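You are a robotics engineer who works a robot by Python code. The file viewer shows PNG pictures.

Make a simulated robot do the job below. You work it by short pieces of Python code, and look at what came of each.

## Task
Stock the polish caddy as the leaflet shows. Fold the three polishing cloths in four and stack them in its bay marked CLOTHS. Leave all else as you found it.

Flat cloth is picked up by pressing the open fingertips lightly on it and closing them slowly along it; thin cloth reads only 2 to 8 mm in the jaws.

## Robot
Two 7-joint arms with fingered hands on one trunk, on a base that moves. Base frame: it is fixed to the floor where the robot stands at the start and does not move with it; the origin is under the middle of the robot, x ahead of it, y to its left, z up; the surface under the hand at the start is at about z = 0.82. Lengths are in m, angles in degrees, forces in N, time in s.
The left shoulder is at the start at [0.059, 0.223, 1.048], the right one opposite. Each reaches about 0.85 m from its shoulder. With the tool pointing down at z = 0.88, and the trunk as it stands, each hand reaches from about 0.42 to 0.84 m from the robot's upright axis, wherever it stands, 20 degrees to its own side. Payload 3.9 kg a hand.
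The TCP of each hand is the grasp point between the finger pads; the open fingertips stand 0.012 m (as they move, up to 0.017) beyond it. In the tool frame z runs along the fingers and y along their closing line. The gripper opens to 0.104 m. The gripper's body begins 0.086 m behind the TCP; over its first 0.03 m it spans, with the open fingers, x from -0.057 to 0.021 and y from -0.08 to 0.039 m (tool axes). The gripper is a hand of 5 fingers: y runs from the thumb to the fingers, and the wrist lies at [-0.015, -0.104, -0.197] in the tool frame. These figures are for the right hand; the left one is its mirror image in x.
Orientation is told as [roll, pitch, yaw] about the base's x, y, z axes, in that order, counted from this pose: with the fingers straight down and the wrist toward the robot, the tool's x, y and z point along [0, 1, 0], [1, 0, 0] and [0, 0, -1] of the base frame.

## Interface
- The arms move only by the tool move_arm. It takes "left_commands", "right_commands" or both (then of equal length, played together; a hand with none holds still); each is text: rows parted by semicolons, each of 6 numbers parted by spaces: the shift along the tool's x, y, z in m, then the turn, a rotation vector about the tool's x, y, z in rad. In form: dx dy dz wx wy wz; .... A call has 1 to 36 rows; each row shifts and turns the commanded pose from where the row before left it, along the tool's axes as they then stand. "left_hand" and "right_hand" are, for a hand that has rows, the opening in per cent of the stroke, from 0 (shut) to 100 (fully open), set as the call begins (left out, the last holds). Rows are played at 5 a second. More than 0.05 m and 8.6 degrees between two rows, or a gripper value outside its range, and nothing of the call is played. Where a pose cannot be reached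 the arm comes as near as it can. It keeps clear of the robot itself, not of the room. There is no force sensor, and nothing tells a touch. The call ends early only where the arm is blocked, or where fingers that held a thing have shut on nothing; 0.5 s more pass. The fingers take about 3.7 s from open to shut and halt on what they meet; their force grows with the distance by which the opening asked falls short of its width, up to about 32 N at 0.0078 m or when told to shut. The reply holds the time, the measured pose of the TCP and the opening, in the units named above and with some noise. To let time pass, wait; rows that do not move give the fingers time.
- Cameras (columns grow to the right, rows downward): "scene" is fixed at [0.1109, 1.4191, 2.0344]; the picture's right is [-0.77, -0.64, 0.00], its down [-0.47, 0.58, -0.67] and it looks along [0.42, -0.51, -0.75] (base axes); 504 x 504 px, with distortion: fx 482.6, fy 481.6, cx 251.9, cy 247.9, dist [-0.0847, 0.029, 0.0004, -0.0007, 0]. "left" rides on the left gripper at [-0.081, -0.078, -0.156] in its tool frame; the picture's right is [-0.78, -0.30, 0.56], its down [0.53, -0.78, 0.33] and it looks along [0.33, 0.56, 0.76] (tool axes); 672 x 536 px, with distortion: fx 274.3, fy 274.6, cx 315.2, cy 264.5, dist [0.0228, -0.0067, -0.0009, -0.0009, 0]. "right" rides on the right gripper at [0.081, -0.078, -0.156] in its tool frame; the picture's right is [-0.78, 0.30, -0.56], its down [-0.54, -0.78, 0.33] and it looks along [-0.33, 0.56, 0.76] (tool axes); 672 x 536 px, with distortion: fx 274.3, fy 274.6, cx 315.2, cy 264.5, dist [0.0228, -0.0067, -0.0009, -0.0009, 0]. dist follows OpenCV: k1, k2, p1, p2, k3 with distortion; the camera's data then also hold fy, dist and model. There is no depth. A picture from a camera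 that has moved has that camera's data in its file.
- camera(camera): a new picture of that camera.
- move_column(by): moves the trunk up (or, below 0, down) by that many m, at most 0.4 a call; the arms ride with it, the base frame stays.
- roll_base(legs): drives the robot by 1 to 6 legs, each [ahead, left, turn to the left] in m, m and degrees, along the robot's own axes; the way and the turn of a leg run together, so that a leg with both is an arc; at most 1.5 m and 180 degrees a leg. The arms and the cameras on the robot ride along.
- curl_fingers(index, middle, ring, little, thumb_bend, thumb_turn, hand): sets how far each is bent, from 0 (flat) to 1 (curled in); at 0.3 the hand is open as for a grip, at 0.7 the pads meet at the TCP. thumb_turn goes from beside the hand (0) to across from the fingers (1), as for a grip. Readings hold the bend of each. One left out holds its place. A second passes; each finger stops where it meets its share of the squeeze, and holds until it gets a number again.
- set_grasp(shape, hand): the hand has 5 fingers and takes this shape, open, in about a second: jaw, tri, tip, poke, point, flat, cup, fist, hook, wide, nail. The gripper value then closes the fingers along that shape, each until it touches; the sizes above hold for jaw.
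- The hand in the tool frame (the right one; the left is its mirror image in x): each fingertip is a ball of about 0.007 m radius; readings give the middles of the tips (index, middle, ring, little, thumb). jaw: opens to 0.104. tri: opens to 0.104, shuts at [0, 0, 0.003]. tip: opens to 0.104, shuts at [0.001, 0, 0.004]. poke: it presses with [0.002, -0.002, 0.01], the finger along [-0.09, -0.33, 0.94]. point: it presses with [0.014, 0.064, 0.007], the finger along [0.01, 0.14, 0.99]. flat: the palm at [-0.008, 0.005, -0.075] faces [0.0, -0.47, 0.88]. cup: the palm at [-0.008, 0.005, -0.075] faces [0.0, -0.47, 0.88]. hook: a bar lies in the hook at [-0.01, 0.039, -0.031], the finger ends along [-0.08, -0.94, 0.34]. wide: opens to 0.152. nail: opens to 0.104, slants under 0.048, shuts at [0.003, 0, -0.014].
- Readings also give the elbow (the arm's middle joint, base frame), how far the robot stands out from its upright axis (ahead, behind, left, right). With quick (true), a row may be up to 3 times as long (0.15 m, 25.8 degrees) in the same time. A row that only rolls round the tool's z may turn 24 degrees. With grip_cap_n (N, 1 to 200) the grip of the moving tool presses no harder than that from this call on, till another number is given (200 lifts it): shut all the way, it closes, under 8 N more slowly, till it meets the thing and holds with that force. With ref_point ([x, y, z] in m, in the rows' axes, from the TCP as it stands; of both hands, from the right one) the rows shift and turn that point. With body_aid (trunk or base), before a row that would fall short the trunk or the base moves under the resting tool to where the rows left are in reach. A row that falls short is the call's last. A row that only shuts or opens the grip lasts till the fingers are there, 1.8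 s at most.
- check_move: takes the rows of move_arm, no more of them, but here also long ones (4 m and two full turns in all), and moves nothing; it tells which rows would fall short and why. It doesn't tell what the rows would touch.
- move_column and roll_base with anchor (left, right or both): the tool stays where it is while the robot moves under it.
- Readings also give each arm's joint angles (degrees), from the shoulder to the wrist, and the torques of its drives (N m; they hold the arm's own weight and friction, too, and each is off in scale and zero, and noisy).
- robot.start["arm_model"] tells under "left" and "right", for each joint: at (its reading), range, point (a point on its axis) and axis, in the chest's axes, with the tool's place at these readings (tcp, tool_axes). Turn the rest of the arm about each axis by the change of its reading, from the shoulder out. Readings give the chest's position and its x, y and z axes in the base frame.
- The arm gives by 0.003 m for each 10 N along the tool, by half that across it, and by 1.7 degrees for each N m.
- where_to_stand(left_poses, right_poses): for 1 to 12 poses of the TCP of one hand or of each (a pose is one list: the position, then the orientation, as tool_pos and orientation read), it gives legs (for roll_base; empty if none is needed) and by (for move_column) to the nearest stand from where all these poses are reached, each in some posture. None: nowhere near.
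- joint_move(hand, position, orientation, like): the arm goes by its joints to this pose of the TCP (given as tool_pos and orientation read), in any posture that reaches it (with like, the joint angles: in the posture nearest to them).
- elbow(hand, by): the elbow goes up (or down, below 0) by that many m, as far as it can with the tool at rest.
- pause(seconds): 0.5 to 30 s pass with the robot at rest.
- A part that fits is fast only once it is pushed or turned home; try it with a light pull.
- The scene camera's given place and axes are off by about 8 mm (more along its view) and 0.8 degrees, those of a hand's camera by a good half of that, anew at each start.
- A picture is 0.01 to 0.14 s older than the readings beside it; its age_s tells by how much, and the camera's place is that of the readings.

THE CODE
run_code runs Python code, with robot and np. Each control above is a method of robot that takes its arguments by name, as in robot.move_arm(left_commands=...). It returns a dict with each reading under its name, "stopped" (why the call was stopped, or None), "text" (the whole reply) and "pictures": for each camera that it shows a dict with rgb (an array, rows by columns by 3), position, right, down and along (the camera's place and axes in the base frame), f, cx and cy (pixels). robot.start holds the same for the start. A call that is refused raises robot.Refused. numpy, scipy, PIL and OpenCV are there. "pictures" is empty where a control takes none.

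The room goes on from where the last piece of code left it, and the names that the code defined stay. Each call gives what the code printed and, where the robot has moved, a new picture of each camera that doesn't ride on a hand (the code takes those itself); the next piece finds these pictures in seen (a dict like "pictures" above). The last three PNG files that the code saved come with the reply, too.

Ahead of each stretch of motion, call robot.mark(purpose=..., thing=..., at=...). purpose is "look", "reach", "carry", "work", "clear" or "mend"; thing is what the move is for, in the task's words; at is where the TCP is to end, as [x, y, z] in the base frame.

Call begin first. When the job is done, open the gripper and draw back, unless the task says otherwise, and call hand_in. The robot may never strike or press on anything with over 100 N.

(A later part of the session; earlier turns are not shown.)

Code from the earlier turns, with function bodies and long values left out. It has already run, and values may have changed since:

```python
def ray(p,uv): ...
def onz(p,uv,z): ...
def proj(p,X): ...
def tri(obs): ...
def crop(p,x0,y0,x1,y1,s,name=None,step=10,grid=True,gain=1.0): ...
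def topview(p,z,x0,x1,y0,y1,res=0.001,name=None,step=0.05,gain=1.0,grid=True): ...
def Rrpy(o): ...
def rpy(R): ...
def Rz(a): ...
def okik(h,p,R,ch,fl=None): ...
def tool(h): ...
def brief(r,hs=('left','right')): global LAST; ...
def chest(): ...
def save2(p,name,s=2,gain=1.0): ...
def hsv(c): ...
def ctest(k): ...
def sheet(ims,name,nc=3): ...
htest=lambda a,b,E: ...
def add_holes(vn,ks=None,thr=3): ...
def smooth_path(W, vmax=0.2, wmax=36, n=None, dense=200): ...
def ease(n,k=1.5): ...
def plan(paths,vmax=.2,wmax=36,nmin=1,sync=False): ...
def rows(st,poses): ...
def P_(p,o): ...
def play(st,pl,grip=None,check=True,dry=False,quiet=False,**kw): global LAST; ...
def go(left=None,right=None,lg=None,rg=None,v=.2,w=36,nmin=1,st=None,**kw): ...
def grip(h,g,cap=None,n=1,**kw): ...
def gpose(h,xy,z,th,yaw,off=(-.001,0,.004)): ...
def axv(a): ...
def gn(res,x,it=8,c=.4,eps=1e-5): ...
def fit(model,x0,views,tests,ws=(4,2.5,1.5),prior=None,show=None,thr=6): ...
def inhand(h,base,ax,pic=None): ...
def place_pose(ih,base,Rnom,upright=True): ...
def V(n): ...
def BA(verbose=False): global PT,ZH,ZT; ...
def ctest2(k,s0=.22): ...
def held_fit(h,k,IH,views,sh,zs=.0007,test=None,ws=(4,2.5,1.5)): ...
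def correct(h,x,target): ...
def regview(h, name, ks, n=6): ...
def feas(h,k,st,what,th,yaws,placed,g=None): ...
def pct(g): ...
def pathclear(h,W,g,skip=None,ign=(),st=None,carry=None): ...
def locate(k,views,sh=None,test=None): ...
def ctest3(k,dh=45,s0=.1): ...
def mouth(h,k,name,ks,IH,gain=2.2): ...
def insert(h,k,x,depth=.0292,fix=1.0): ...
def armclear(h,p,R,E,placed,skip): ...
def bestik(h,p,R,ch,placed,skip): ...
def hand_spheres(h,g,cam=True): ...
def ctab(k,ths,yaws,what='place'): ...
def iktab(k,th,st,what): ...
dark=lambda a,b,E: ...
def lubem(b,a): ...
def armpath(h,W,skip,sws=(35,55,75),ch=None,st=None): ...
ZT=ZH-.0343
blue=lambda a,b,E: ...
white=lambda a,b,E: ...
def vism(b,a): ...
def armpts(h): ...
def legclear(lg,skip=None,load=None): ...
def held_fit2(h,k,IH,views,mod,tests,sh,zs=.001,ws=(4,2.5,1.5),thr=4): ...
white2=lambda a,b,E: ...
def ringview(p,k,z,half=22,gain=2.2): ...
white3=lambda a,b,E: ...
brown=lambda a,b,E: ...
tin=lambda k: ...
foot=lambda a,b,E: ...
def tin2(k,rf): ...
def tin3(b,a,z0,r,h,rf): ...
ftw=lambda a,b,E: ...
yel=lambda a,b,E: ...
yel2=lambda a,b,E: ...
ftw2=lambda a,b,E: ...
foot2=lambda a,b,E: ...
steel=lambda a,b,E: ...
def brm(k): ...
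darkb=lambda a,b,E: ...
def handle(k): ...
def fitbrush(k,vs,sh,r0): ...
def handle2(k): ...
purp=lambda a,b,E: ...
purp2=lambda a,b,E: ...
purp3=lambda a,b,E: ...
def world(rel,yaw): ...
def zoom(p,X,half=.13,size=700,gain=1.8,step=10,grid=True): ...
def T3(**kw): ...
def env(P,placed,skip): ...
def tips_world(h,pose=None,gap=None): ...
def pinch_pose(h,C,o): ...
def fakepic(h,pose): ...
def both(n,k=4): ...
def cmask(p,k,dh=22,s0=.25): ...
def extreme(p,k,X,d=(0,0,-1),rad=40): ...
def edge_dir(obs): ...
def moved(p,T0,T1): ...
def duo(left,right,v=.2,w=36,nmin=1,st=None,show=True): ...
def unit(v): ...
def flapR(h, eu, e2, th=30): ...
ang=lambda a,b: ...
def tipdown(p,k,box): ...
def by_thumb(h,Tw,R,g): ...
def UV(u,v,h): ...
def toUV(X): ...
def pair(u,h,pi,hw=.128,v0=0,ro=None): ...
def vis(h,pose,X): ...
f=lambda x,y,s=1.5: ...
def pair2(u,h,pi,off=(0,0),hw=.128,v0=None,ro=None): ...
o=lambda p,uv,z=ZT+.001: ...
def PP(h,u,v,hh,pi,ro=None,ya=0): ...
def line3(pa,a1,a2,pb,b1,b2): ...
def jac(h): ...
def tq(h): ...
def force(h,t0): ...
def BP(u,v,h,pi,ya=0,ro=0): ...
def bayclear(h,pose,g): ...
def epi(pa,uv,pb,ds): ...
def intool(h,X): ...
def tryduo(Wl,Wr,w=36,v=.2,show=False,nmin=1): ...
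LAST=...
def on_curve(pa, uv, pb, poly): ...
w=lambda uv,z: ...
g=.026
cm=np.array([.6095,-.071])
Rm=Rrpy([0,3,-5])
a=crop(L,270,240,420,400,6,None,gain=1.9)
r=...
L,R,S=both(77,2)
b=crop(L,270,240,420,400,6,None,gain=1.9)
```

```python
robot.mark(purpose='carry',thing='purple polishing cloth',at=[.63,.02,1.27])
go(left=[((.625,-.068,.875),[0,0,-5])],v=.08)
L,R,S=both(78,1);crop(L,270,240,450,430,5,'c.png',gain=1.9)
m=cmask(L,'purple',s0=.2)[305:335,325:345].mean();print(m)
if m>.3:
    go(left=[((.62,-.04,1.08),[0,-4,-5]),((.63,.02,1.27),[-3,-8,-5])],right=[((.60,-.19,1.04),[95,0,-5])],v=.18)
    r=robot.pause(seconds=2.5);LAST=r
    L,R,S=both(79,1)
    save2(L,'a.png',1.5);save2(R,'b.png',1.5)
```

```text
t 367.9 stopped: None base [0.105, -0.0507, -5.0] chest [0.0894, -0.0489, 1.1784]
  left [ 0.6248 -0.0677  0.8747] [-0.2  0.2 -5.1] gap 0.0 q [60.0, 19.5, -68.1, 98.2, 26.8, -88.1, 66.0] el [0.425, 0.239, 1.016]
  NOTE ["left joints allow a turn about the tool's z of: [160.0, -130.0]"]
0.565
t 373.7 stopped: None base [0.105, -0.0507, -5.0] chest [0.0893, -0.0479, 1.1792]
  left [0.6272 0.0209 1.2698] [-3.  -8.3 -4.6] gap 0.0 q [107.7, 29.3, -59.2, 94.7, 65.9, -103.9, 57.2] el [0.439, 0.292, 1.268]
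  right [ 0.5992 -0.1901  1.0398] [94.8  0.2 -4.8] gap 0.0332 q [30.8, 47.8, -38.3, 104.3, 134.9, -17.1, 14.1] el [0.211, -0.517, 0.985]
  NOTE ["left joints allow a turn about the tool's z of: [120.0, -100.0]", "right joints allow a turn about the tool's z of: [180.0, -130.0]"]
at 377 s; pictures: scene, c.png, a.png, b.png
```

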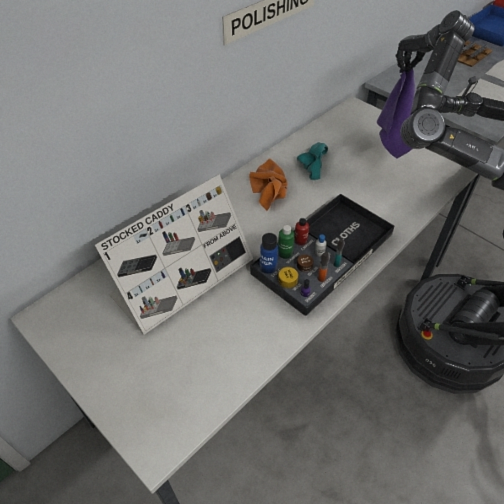

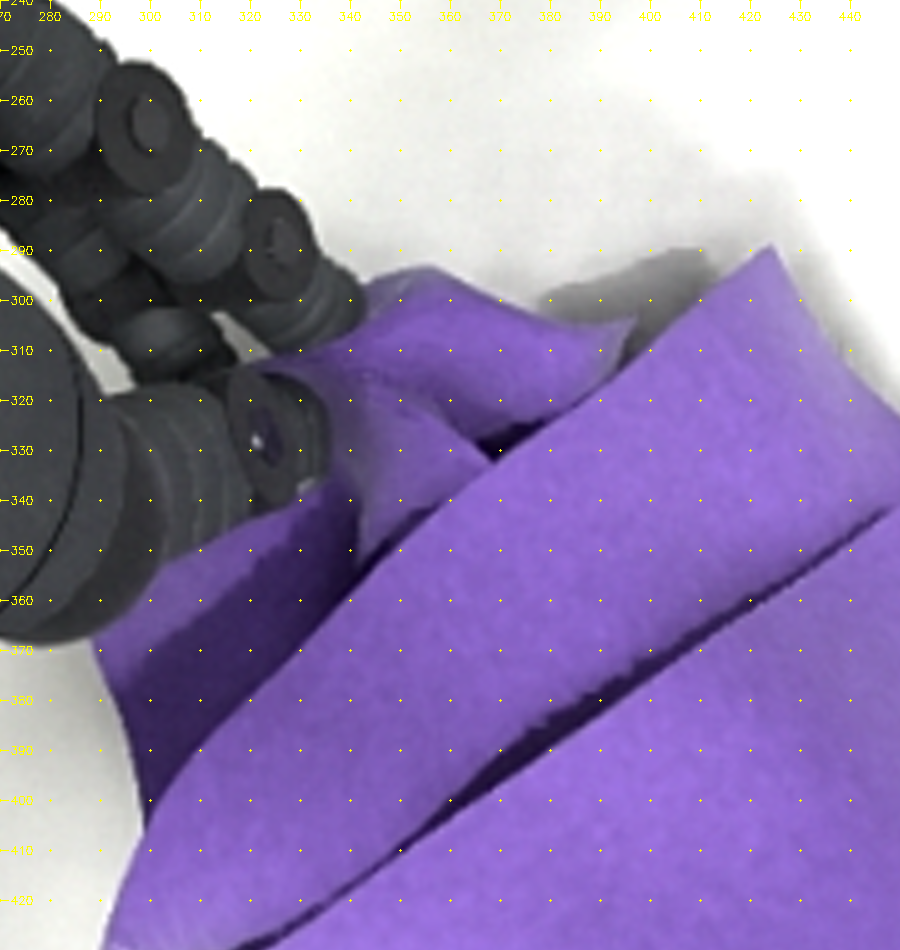

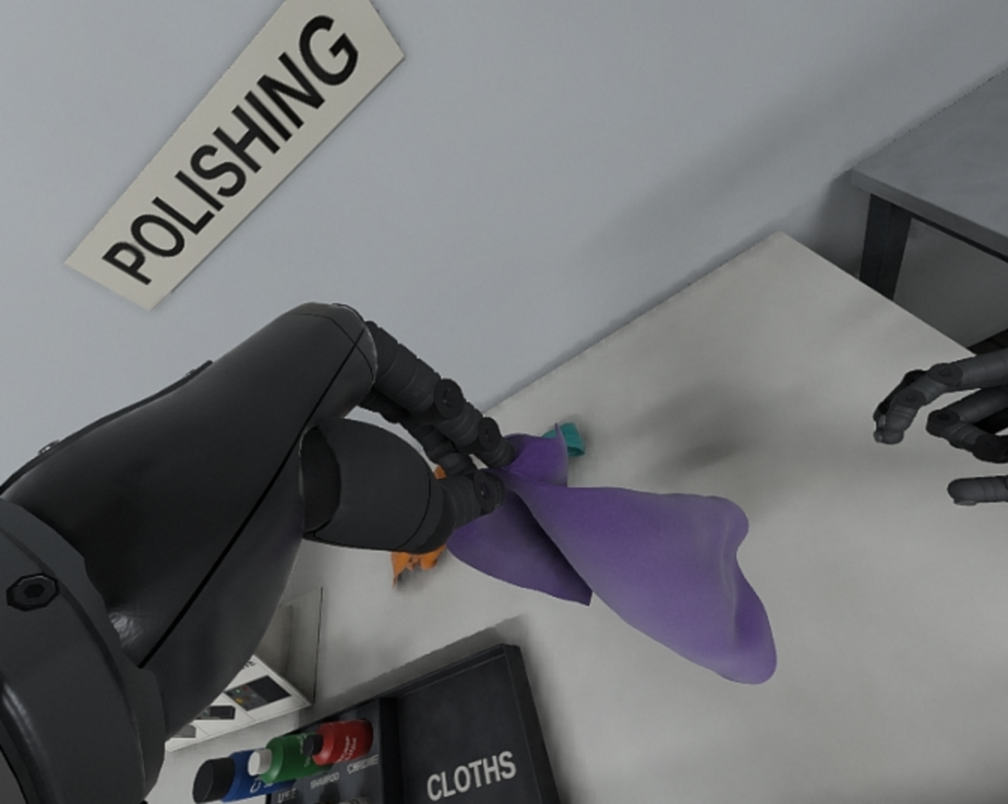

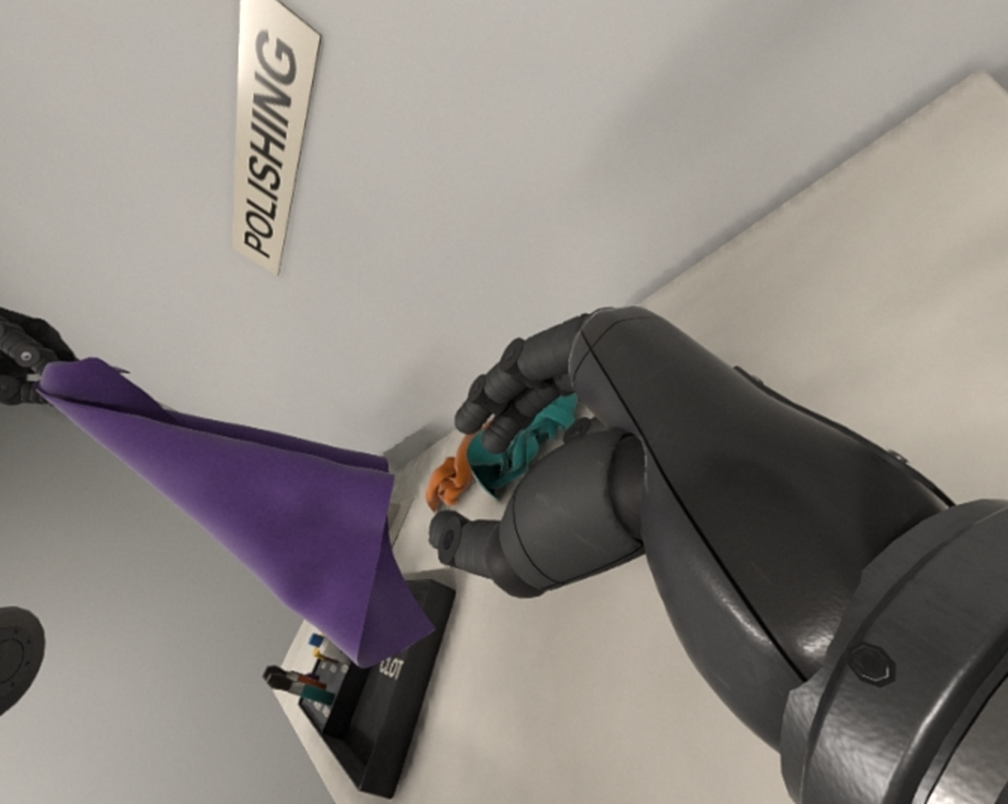

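```python
L,R,S=both(79,3)
crop(L,285,270,530,470,4.3,'a.png',gain=1.9);crop(R,10,220,310,460,3.6,'b.png',gain=2.1);crop(S,360,55,440,170,9,'c.png',gain=1.6)
```

```text
at 377 s; pictures: a.png, b.png, c.png
```

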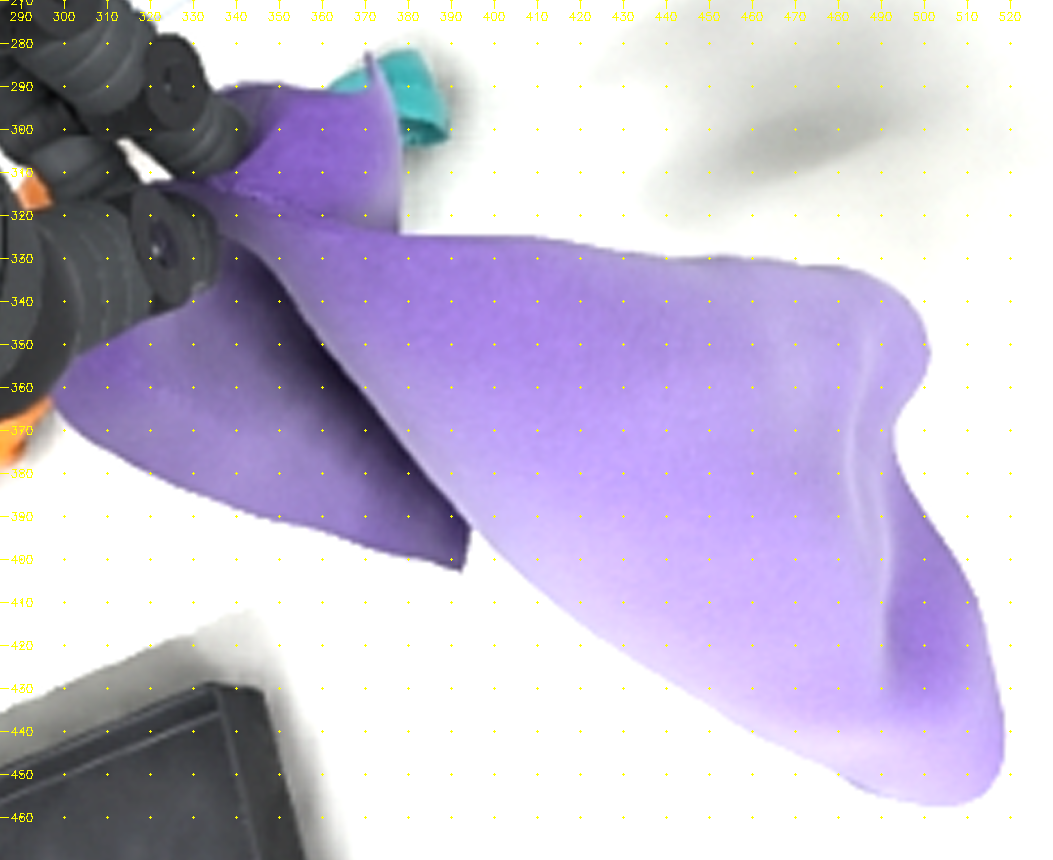

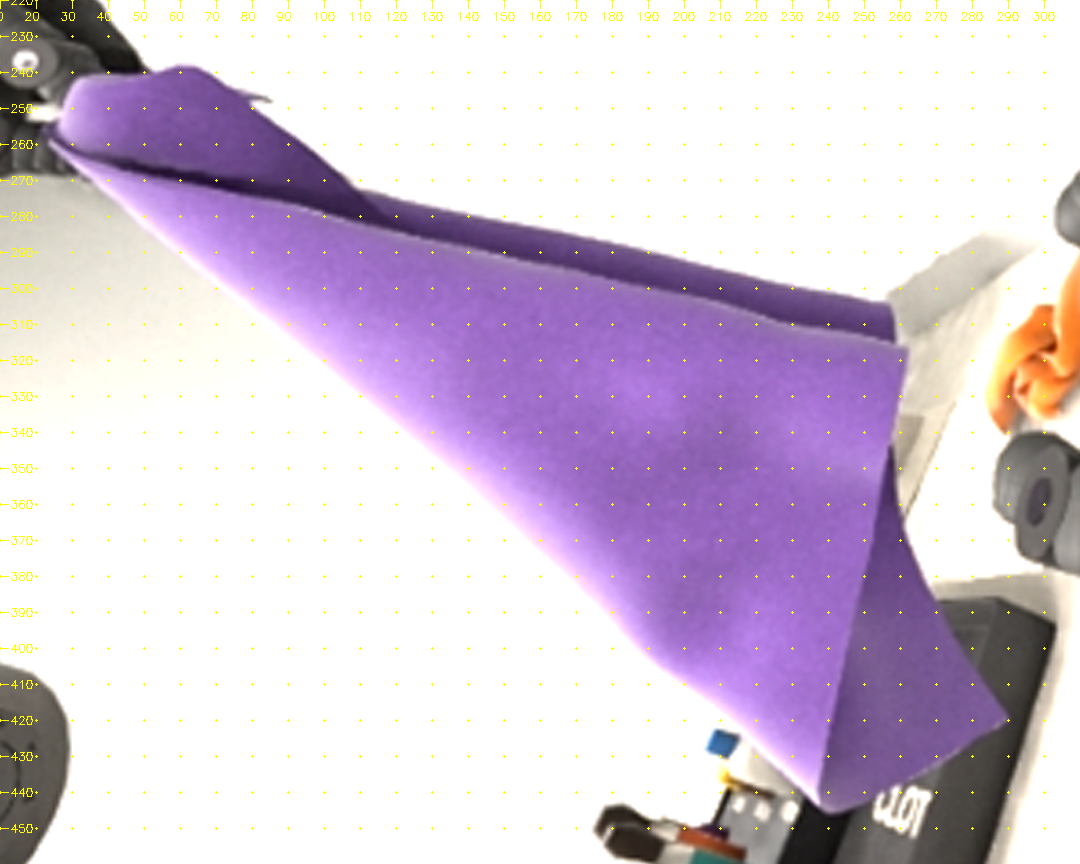

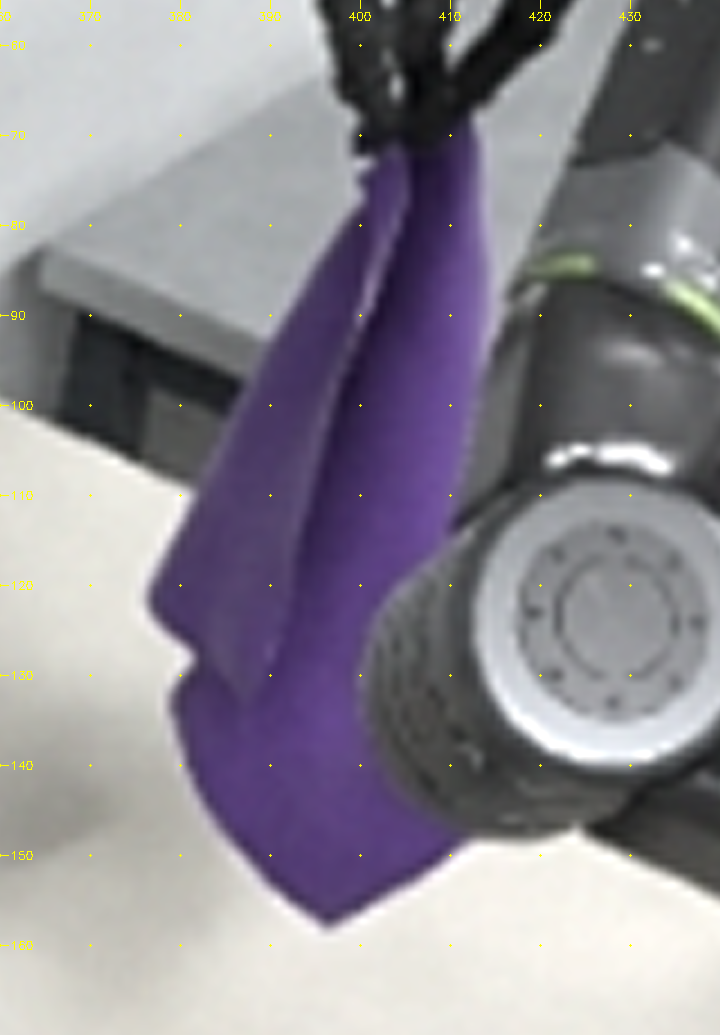

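```python
lp,lR=tool('left')
def rep(nm,**kw):
    X,e=tri([(V(v),np.array(uv,float)) for v,uv in kw.items()]);print(nm,X.round(4),'err',round(np.abs(np.array(e)).max(),1),'rel',(X-lp).round(3),'d',round(np.linalg.norm(X-lp),3));return X
C1=rep('C1',L79=(393,403),S79=(387.5,133));rep('low',R79=(289.5,419),S79=(396.5,158));rep('tip',L79=(371,282),R79=(85,247))
rep('a',R79=(258,305),S79=(376,122));rep('b',R79=(262,317),S79=(376,122));rep('c',R79=(262,317),S79=(379,133));rep('d',R79=(258,305),S79=(379,133));rep('e',R79=(262,317),L79=(490,335));rep('f',R79=(258,345),L79=(497,360));rep('g',R79=(239,445),L79=(512,452))
print(proj(R,C1))
```

```text
C1 [0.6145 0.0612 1.0463] err 1.2 rel [-0.013  0.04  -0.223] d 0.227
low [0.5738 0.0242 0.9371] err 0.2 rel [-0.053  0.003 -0.333] d 0.337
tip [ 0.6439 -0.0161  1.233 ] err 5.0 rel [ 0.017 -0.037 -0.037] d 0.055
a [0.6862 0.0131 1.0369] err 0.9 rel [ 0.059 -0.008 -0.233] d 0.24
b [0.6804 0.0138 1.0302] err 5.2 rel [ 0.053 -0.007 -0.24 ] d 0.245
c [0.669  0.0239 1.0156] err 8.6 rel [ 0.042  0.003 -0.254] d 0.258
d [0.6746 0.0222 1.0224] err 14.6 rel [ 0.047  0.001 -0.247] d 0.252
e [ 0.63   -0.0781  1.0453] err 2.1 rel [ 0.003 -0.099 -0.224] d 0.245
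f [ 0.6066 -0.0671  1.0352] err 1.7 rel [-0.021 -0.088 -0.235] d 0.251
g [ 0.5298 -0.0216  1.0028] err 1.9 rel [-0.097 -0.042 -0.267] d 0.287
[219.2446 358.4548]
at 377 s; pictures: none, as the robot has not moved
```

```python
d=ray(R,np.array([262,317.]))[0];mL=cmask(L,'purple',s0=.15);mS=cmask(S,'purple',s0=.2)
for t in np.arange(.27,.42,.01):
    X=R['position']+t*d;a=proj(L,X);b=proj(S,X);print(round(t,2),X.round(3),round(np.linalg.norm(X-lp),3),a.round(),mL[int(a[1]+.5),int(a[0]+.5)],b.round(),mS[int(b[1]+.5),int(b[0]+.5)])
crop(L,420,305,530,400,9,'a.png',gain=1.7,grid=True);crop(R,215,285,290,380,10,'b.png',gain=2.4)
```

```text
0.27 [ 0.622 -0.1    1.051] 0.25 [513. 328.] False [407. 111.] True
0.28 [ 0.626 -0.091  1.049] 0.248 [502. 329.] False [405. 113.] True
0.29 [ 0.63  -0.082  1.047] 0.246 [492. 331.] False [403. 114.] True
0.3 [ 0.635 -0.073  1.045] 0.244 [482. 332.] False [401. 115.] True
0.31 [ 0.639 -0.064  1.043] 0.243 [473. 334.] True [398. 116.] True
0.32 [ 0.643 -0.055  1.041] 0.242 [464. 335.] True [396. 117.] True
0.33 [ 0.647 -0.046  1.039] 0.241 [456. 336.] True [394. 118.] True
0.34 [ 0.651 -0.037  1.037] 0.241 [448. 338.] True [391. 119.] True
0.35 [ 0.655 -0.028  1.035] 0.242 [440. 339.] True [389. 120.] True
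0.36 [ 0.659 -0.02   1.033] 0.242 [432. 340.] True [387. 121.] True
0.37 [ 0.663 -0.011  1.031] 0.244 [425. 341.] True [384. 123.] True
0.38 [ 0.667 -0.002  1.029] 0.245 [418. 342.] True [382. 124.] True
0.39 [0.671 0.007 1.027] 0.247 [411. 343.] True [380. 125.] True
0.4 [0.675 0.016 1.025] 0.25 [404. 344.] True [377. 126.] False
0.41 [0.68  0.025 1.023] 0.252 [398. 345.] True [375. 127.] False
at 377 s; pictures: a.png, b.png
```

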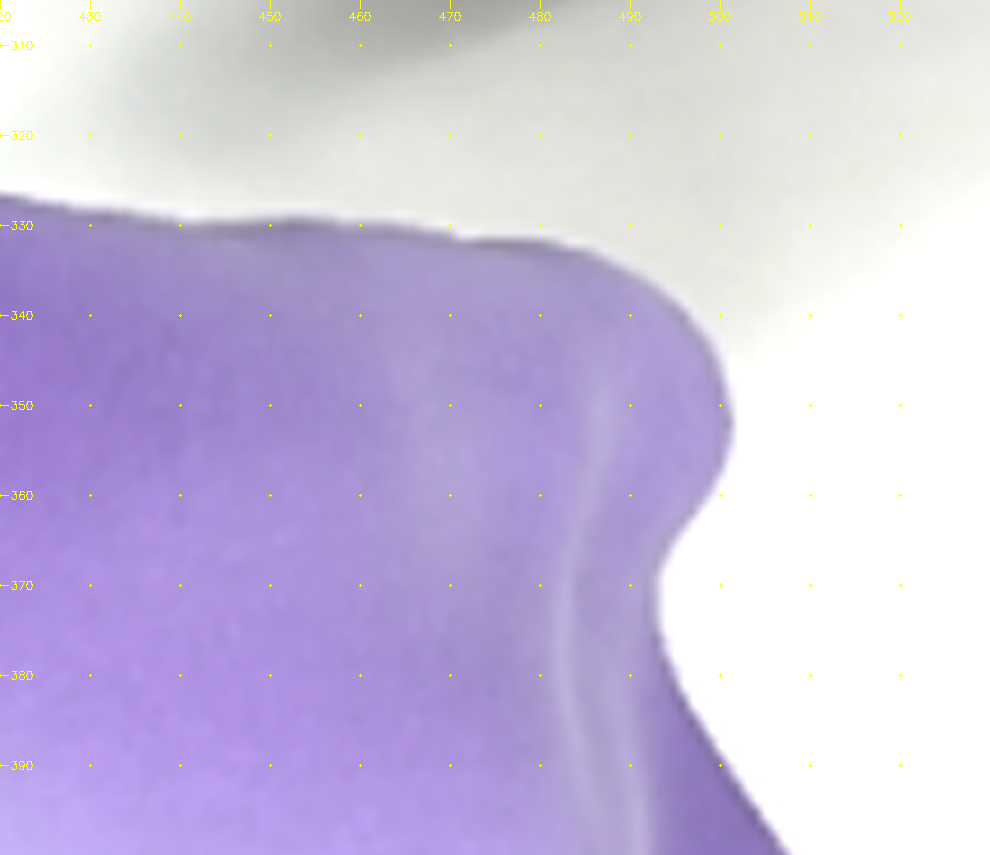

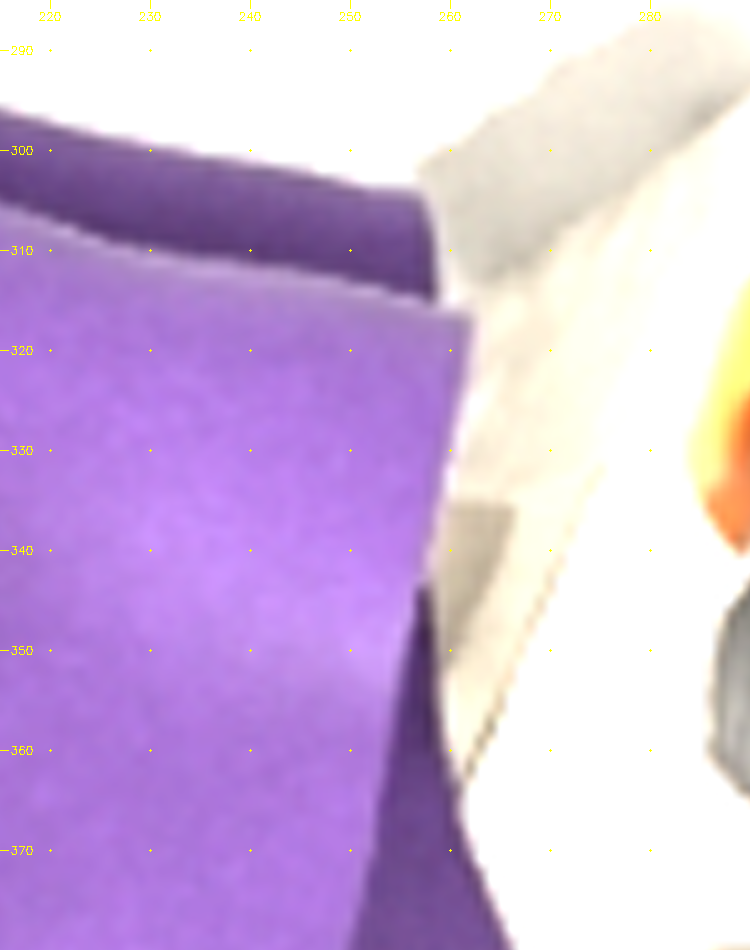

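```python
A_=lambda *a:np.array(a,float)
eu,a1=edge_dir([(L,A_(393,403),A_(370,397)),(S,A_(387.5,133),A_(391.5,120))]);e2,a2=edge_dir([(L,A_(393,403),A_(394.5,392)),(S,A_(387.5,133),A_(381,127))])
print(eu,a1,e2,a2,ang(eu,e2))
RB,dg=flapR('right',eu,e2,35);print(rpy(RB),dg)
def search_second(h,hold,tip,RB,dg,poss,pss,ros,pis,yas,top=12):
    hp,hR=tool(hold);ch=chest();res=[]
    for pos in poss:
      for ps in pss:
        Q=Rz(ps);mL=okik(hold,np.array(pos),Q@hR,ch,0)
        if mL<4: continue
        Bn=np.array(pos)+Q@(tip+.022*dg-hp);RBn=Q@RB
        for ro in ros:
          for pi in pis:
            for ya in yas:
              Rr=Rrpy([ro,pi,ya]);a,b=ang(Rr[:,1],RBn[:,1]),ang(Rr[:,2],RBn[:,2])
              if a>40 or b>42: continue
              m=min(okik(h,Bn,Rr,ch,0),okik(h,Bn-.06*Rr[:,2],Rr,ch,0))
              if m>8: res.append((round(min(m,22)+min(mL,12)-.6*a-.4*b),round(m),round(mL),pos,ps,ro,pi,ya,round(a),round(b)))
    res.sort(key=lambda r:-r[0])
    for r in res[:top]: print(r)
search_second('right','left',C1,RB,dg,([.70,-.10,1.27],[.72,-.06,1.27],[.68,-.06,1.27]),(10,20,30,40),(85,100,115),(15,0,-15,-30),(-70,-80,-90,-100))
```

```text
[-0.0458 -0.0184  0.9988] 55.482613738664895 [ 0.8094 -0.5681 -0.1488] 67.1613349581472 100.09130529361332
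[ 121.4824    2.3845 -125.4257] [ 0.5945 -0.4567  0.6618]
(8, 11, 8, [0.72, -0.06, 1.27], 40, 115, 15, -80, 14, 7)
(7, 12, 13, [0.72, -0.06, 1.27], 30, 115, 15, -80, 20, 12)
(4, 9, 6, [0.7, -0.1, 1.27], 40, 115, 15, -80, 14, 7)
(4, 12, 8, [0.72, -0.06, 1.27], 40, 115, 0, -70, 16, 16)
(3, 9, 10, [0.7, -0.1, 1.27], 30, 115, 15, -80, 20, 12)
(3, 11, 8, [0.72, -0.06, 1.27], 40, 115, 15, -70, 20, 12)
(1, 10, 10, [0.7, -0.1, 1.27], 30, 85, 0, -90, 6, 37)
(0, 10, 6, [0.7, -0.1, 1.27], 40, 115, 0, -70, 16, 16)
(0, 10, 8, [0.72, -0.06, 1.27], 40, 85, 0, -80, 6, 37)
(0, 21, 8, [0.72, -0.06, 1.27], 40, 85, -15, -70, 23, 39)
(-1, 10, 10, [0.7, -0.1, 1.27], 30, 100, -15, -90, 18, 24)
(-1, 9, 6, [0.7, -0.1, 1.27], 40, 115, 15, -70, 20, 12)
at 377 s; pictures: none, as the robot has not moved
```

```python
lobes=[A_(.5298,-.0216,1.0028),A_(.63,-.078,1.045),A_(.6862,.0131,1.037),A_(.5738,.0242,.937),C1,A_(.6066,-.067,1.035)]
def clothclear(h,hold,pl,lobes,g=.035):
    hp,hR=tool(hold);Pc=np.concatenate([np.linspace(hp,X,12) for X in lobes]+[np.linspace(a,b,8) for a,b in zip(lobes,lobes[1:]+lobes[:1]) if np.linalg.norm(a-b)<.11])-hp;Sx=hand_spheres(h,g);out=[]
    for (p,R_),(q,Rq) in zip(pl[h],pl[hold]):
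        yw=np.degrees(np.arctan2(*(Rq@hR.T)[[1,0],0]));Pw=Pc@Rz(yw).T+q;Ph=Sx[:,:3]@R_.T+p
        out.append(round((np.linalg.norm(Ph[:,None]-Pw[None],axis=2)-Sx[:,3][:,None]).min()*1000))
    print('cloth',out)
lpos=A_(.72,-.06,1.27);Q=Rz(35);Bn=lpos+Q@(C1+.022*dg-lp);Rr=Rrpy([105,0,-78]);so=Bn-.07*Rr[:,2];print(Bn,so)
Wl=[(lpos,Q@lR)];Wr=[((.53,-.15,1.045),[100,-3,-32]),((.55,-.07,1.045),[103,-2,-60]),(so,Rr)]
x=tryduo(Wl,Wr,w=36,show=True);clothclear('right','left',x[1] if x else duo(Wl,Wr,show=False)[1],lobes);armpath('right',Wr,None,sws=(20,35,55))
```

```text
[ 0.703  -0.035   1.0611] [ 0.6368 -0.0491  1.043 ]
dist [311, 307, 304, 301, 296, 289, 281, 275, 271, 266, 254, 246, 242]
clear 213 rows 13
{'left': [24, 22, 20, 18, 17, 15, 14, 12, 11, 11, 10, 10, 10], 'right': [30, 28, 21, 16, 13, 11, 9, 8, 2, -4, -2, -2, -1]}
ok rows 13 dist 0.242 0.311
cloth [101, 102, 101, 96, 86, 69, 54, 51, 59, 66, 60, 41, 32]
arm {20: (8, 1), 35: (-11, -2), 55: (38, -8)}
at 377 s; pictures: scene
```

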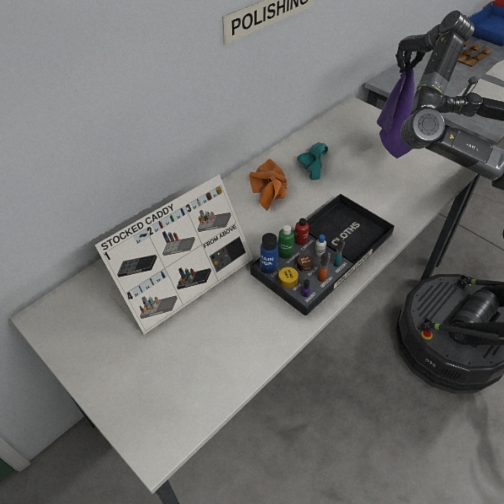

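```python
for lpos,ps,o_ in((A_(.72,-.07,1.30),33,[98,-10,-78]),(A_(.72,-.09,1.30),30,[92,-15,-80]),(A_(.71,-.09,1.31),28,[95,-20,-80])):
    Q=Rz(ps);Bn=lpos+Q@(C1+.022*dg-lp);Rr=Rrpy(o_);so=Bn-.07*Rr[:,2];print(Bn,round(ang(Rr[:,1],Q@RB[:,1])),round(ang(Rr[:,2],Q@RB[:,2])))
    Wl=[(lpos,Q@lR)];Wr=[((.54,-.17,1.06),[96,-5,-32]),((.555,-.10,1.07),[96,-10,-60]),(so,Rr)]
    x=tryduo(Wl,Wr+[(Bn,Rr)],w=36,show=True);armpath('right',Wr+[(Bn,Rr)],None,sws=(20,35,55))
```

```text
[ 0.7039 -0.0445  1.0911] 19 29
dist [311, 308, 304, 300, 295, 286, 277, 269, 262, 246, 231, 219, 213, 211]
clear 176 rows 14
{'left': [24, 22, 21, 19, 17, 16, 14, 13, 12, 12, 11, 11, 12, 12], 'right': [30, 28, 20, 14, 11, 10, -1, 2, 16, 15, 14, 11, 15, 14]}
ok rows 14 dist 0.211 0.311
arm {20: (8, 10), 35: (-10, 10), 55: (44, 6)}
[ 0.7052 -0.0636  1.0911] 23 34
dist [311, 307, 303, 298, 293, 284, 274, 266, 260, 251, 236, 222, 214, 211, 211]
clear 170 rows 15
{'left': [24, 23, 21, 19, 18, 17, 16, 15, 14, 13, 13, 13, 13, 14, 14], 'right': [30, 28, 21, 15, 12, 10, 0, 1, 4, 19, 19, 16, 19, 19, 18]}
ok rows 15 dist 0.211 0.311
arm {20: (8, 10), 35: (-10, 10), 55: (44, 8)}
[ 0.6961 -0.0631  1.1011] 28 33
dist [311, 307, 303, 299, 293, 285, 275, 267, 262, 253, 238, 224, 214, 211, 211]
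clear 167 rows 15
{'left': [24, 23, 21, 19, 18, 17, 16, 14, 14, 13, 12, 12, 12, 13, 13], 'right': [30, 28, 20, 15, 11, 10, 0, 1, 4, 19, 21, 19, 21, 21, 20]}
ok rows 15 dist 0.211 0.311
arm {20: (8, 10), 35: (-10, 10), 55: (44, 8)}
at 377 s; pictures: scene
```

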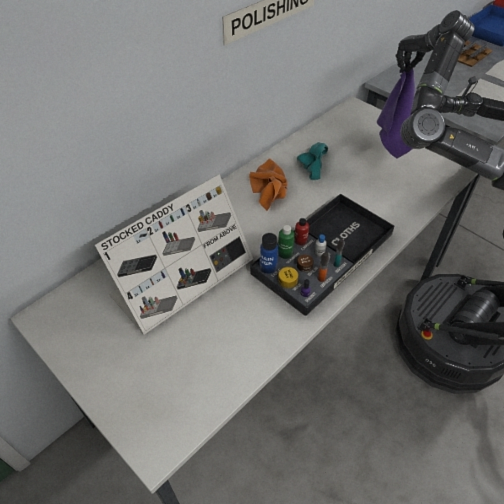

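```python
lpos,ps,o_=A_(.72,-.085,1.30),32,[94,-13,-80]
Q=Rz(ps);Bn=lpos+Q@(C1+.022*dg-lp);Rr=Rrpy(o_);so=Bn-.075*Rr[:,2]
Wl=[(lpos,Q@lR)];Wr=[((.54,-.17,1.06),[96,-5,-32]),((.555,-.10,1.07),[96,-10,-60]),(so,Rr)]
x=tryduo(Wl,Wr,w=32);clothclear('right','left',x[1],lobes)
robot.mark(purpose='reach',thing='second corner of the purple polishing cloth',at=[float(v) for v in Bn])
play(*x)
r=robot.pause(seconds=3);LAST=r
L,R,S=both(80,2)
save2(L,'a.png',1.5);save2(R,'b.png',1.5);print(proj(L,lpos+Q@(C1-lp)),proj(R,lpos+Q@(C1-lp)))
```

```text
ok rows 14 dist 0.232 0.311
cloth [101, 102, 103, 102, 96, 86, 69, 52, 46, 52, 57, 56, 50, 43]
t 381.3 stopped: None base [0.105, -0.0507, -5.0] chest [0.0898, -0.0474, 1.1787]
  left [ 0.7205 -0.0858  1.3001] [-3.2 -8.4 27. ] gap 0.0 q [123.4, -7.2, -84.7, 36.6, 64.1, -99.2, 68.4] el [0.416, 0.087, 1.347]
  right [ 0.6306 -0.0731  1.0869] [ 94.1 -13.  -80.1] gap 0.0332 q [37.5, -1.0, -61.5, 101.3, 112.2, 88.7, -34.6] el [0.307, -0.267, 0.917]
  NOTE ["left joints allow a turn about the tool's z of: [90.0, -10.0]", "right joints allow a turn about the tool's z of: [30.0, -190.0]"]
[391.2339 403.0129] [283.7331 343.1974]
at 385 s; pictures: scene, a.png, b.png
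```

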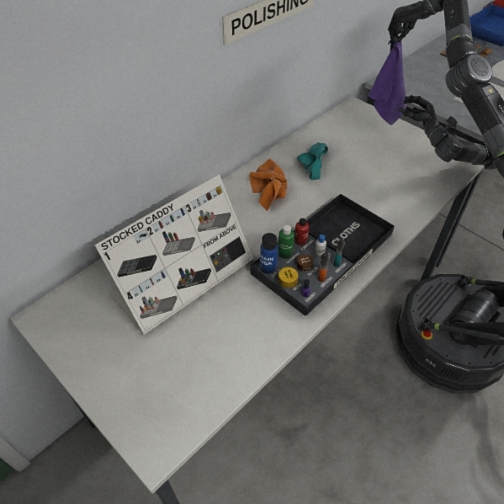

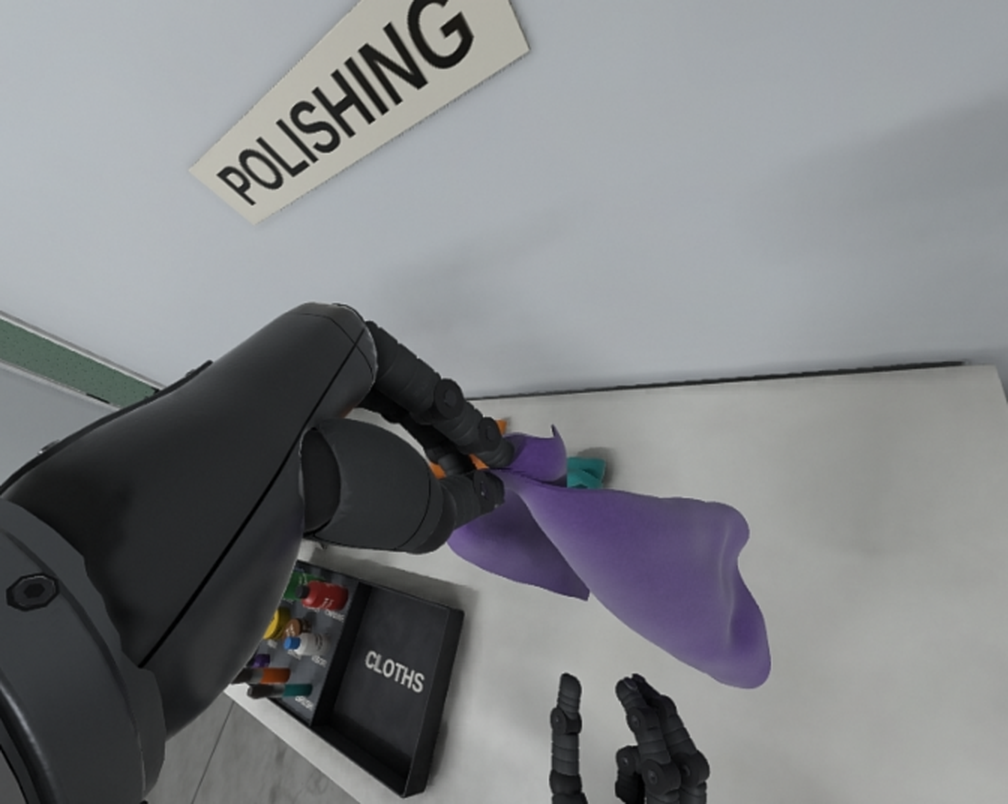

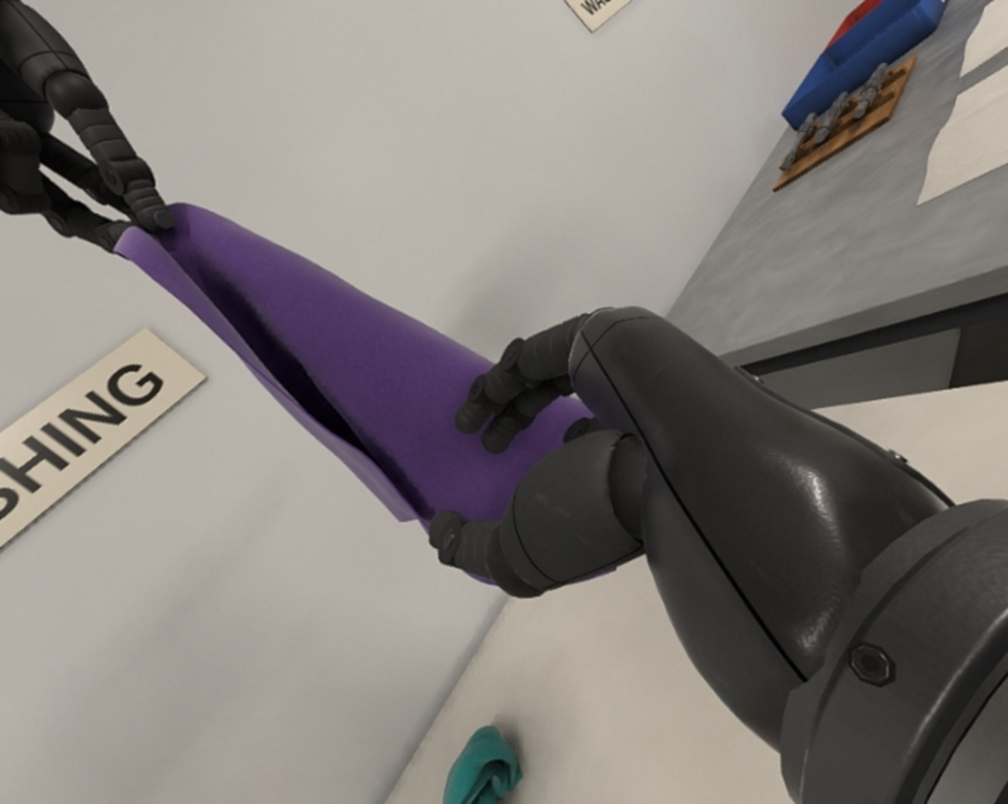

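```python
L,R,S=both(80,2)
a=crop(L,350,365,430,425,10,None,gain=2);b=crop(R,230,300,310,370,10,None,gain=2.2);sheet([a,b],'a.png',2);crop(S,365,60,435,135,12,'b.png',gain=1.6)
```

```text
at 385 s; pictures: a.png, b.png
```

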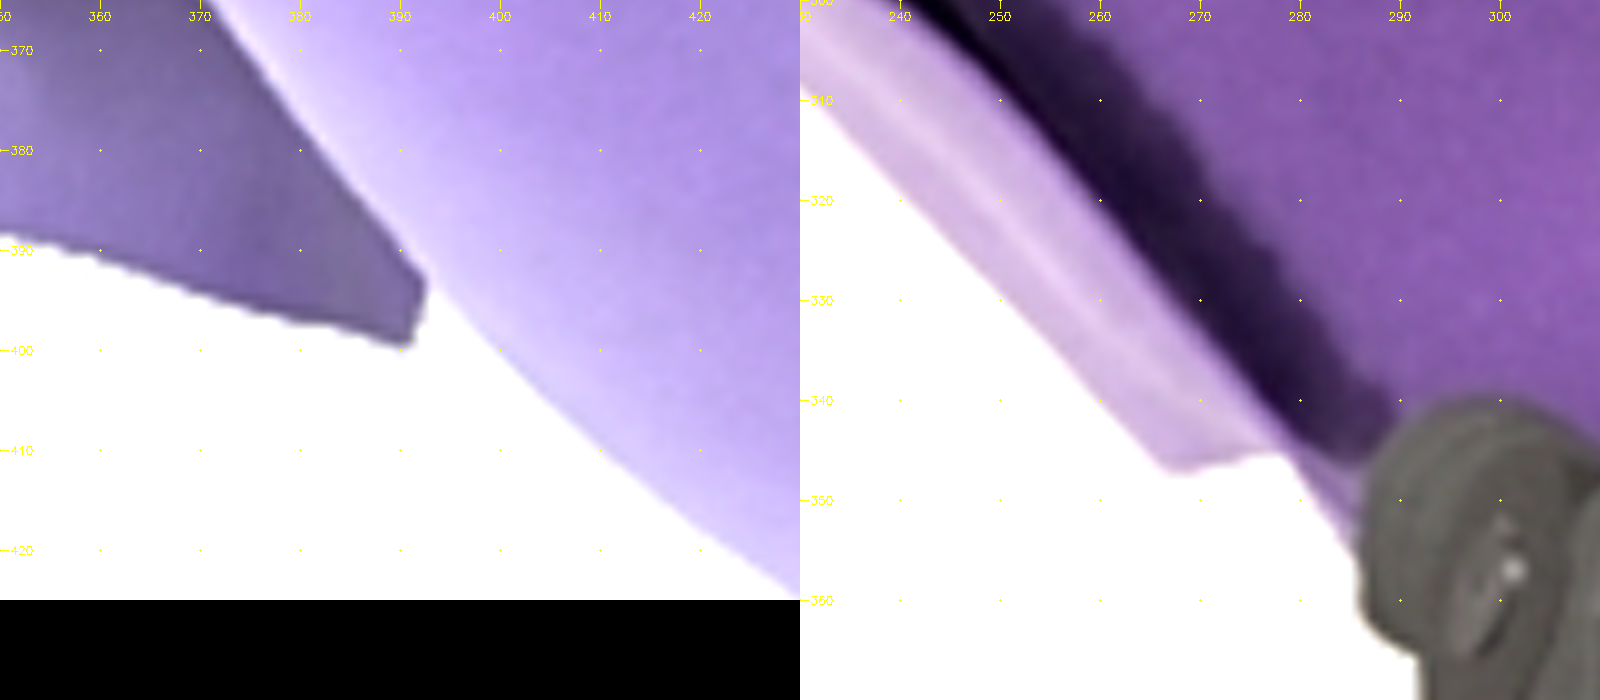

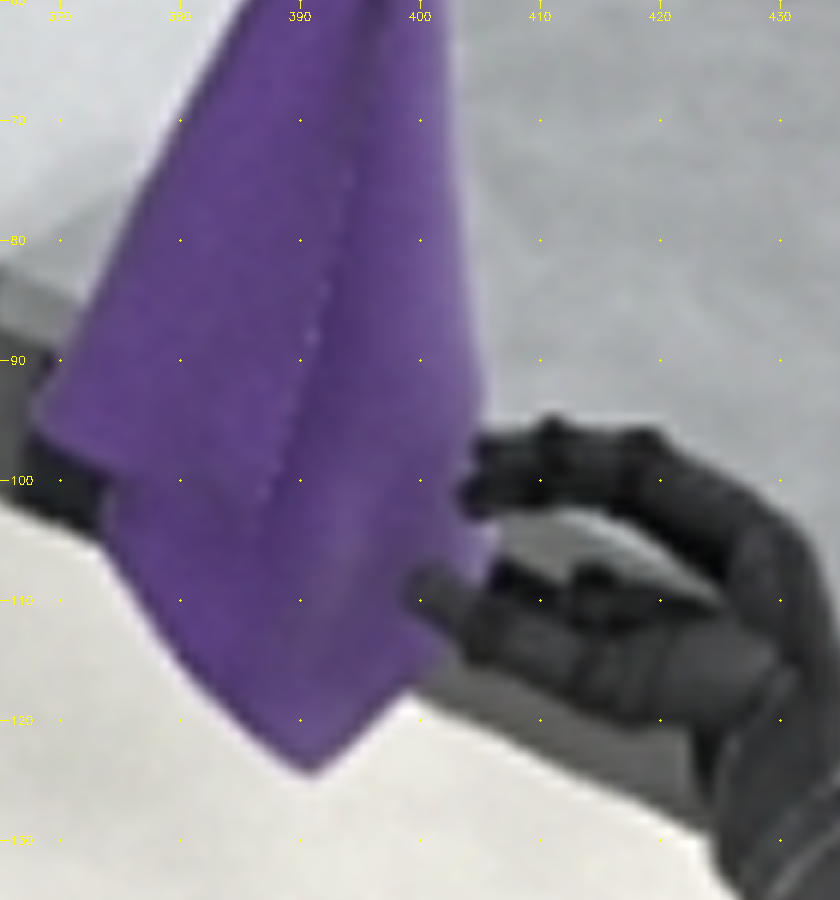

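```python
lp,lR=tool('left')
B=rep('B',L80=(391,399.7),R80=(278.5,345.3))
eu,a1=edge_dir([(L,A_(391,399.7),A_(370,394)),(R,A_(278.5,345.3),A_(262,323))]);e2,a2=edge_dir([(L,A_(391,399.7),A_(392.7,393.5)),(R,A_(278.5,345.3),A_(267,347.3))])
print(eu,a1,e2,a2,ang(eu,e2));RB,dg=flapR('right',eu,e2,35);print(rpy(RB),dg)
Rr=Rrpy([98,-8,-84]);g=.026
Cp=B+.021*dg;pp=Cp-.0035*Rr[:,2]-.003*Rr[:,1]
p1=pp-.035*Rr[:,2]
for p in(p1,pp): print(((tips_world('right',(p,Rr),g)-B)@np.c_[np.cross(RB[:,1],dg),RB[:,1],dg]).round(3).tolist(),proj(L,tips_world('right',(p,Rr),g)).round().tolist())
go(right=[(p1,Rr),(pp,Rr)],dry=True,v=.08);
```

```text
B [ 0.6919 -0.0558  1.0774] err 1.7 rel [-0.029  0.03  -0.223] d 0.227
[-0.0544 -0.2076  0.9767] 82.92855899705589 [ 0.9608 -0.1627 -0.2246] 69.22286906813724 103.75638881130868
[ 118.5865   12.385  -102.5137] [ 0.7341 -0.3     0.6092]
[[0.027, 0.025, 0.006], [0.012, 0.03, -0.002], [0.017, -0.008, -0.016]] [[406.0, 418.0], [413.0, 418.0], [378.0, 417.0]]
[[0.008, 0.012, 0.033], [-0.007, 0.018, 0.024], [-0.002, -0.02, 0.01]] [[401.0, 383.0], [408.0, 384.0], [375.0, 385.0]]
in reach, rows 7
at 385 s; pictures: scene
```

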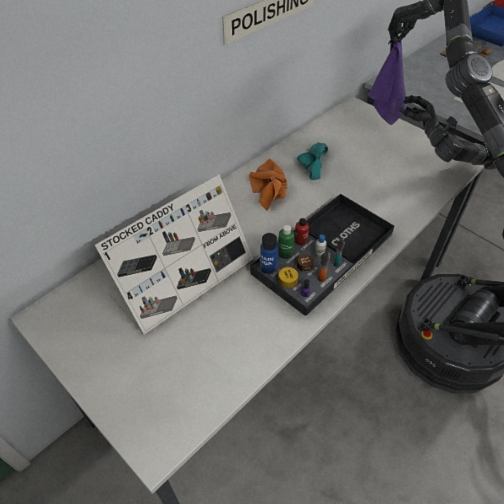

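```python
Rr=Rrpy([108,4,-86]);Cp=B+.02*dg;pp=Cp-.0035*Rr[:,2]-.002*Rr[:,1];p1=pp-.035*Rr[:,2]-.003*Rr[:,1]
for p in(p1,pp): print(((tips_world('right',(p,Rr),g)-B)@np.c_[np.cross(RB[:,1],dg),RB[:,1],dg]).round(3).tolist())
go(right=[(p1,Rr),(pp,Rr)],rg=pct(g),v=.08)
L,R,S=both(81,2)
a=crop(L,340,345,450,445,8,None,gain=2);b=crop(R,250,260,370,380,7,None,gain=2.2);sheet([a,b],'a.png',2)
```

```text
[[0.02, 0.024, -0.002], [0.003, 0.026, -0.01], [0.015, -0.013, -0.018]]
[[0.006, 0.016, 0.029], [-0.01, 0.018, 0.022], [0.001, -0.021, 0.013]]
t 386.9 stopped: None base [0.105, -0.0507, -5.0] chest [0.0906, -0.0471, 1.178]
  right [ 0.7035 -0.0604  1.0881] [108.    4.2 -86.2] gap 0.0258 q [56.7, -7.7, -72.5, 72.3, 126.1, 100.2, 4.6] el [0.379, -0.233, 0.996]
  NOTE ["right joints allow a turn about the tool's z of: [90.0, -220.0]"]
at 388 s; pictures: scene, a.png
```

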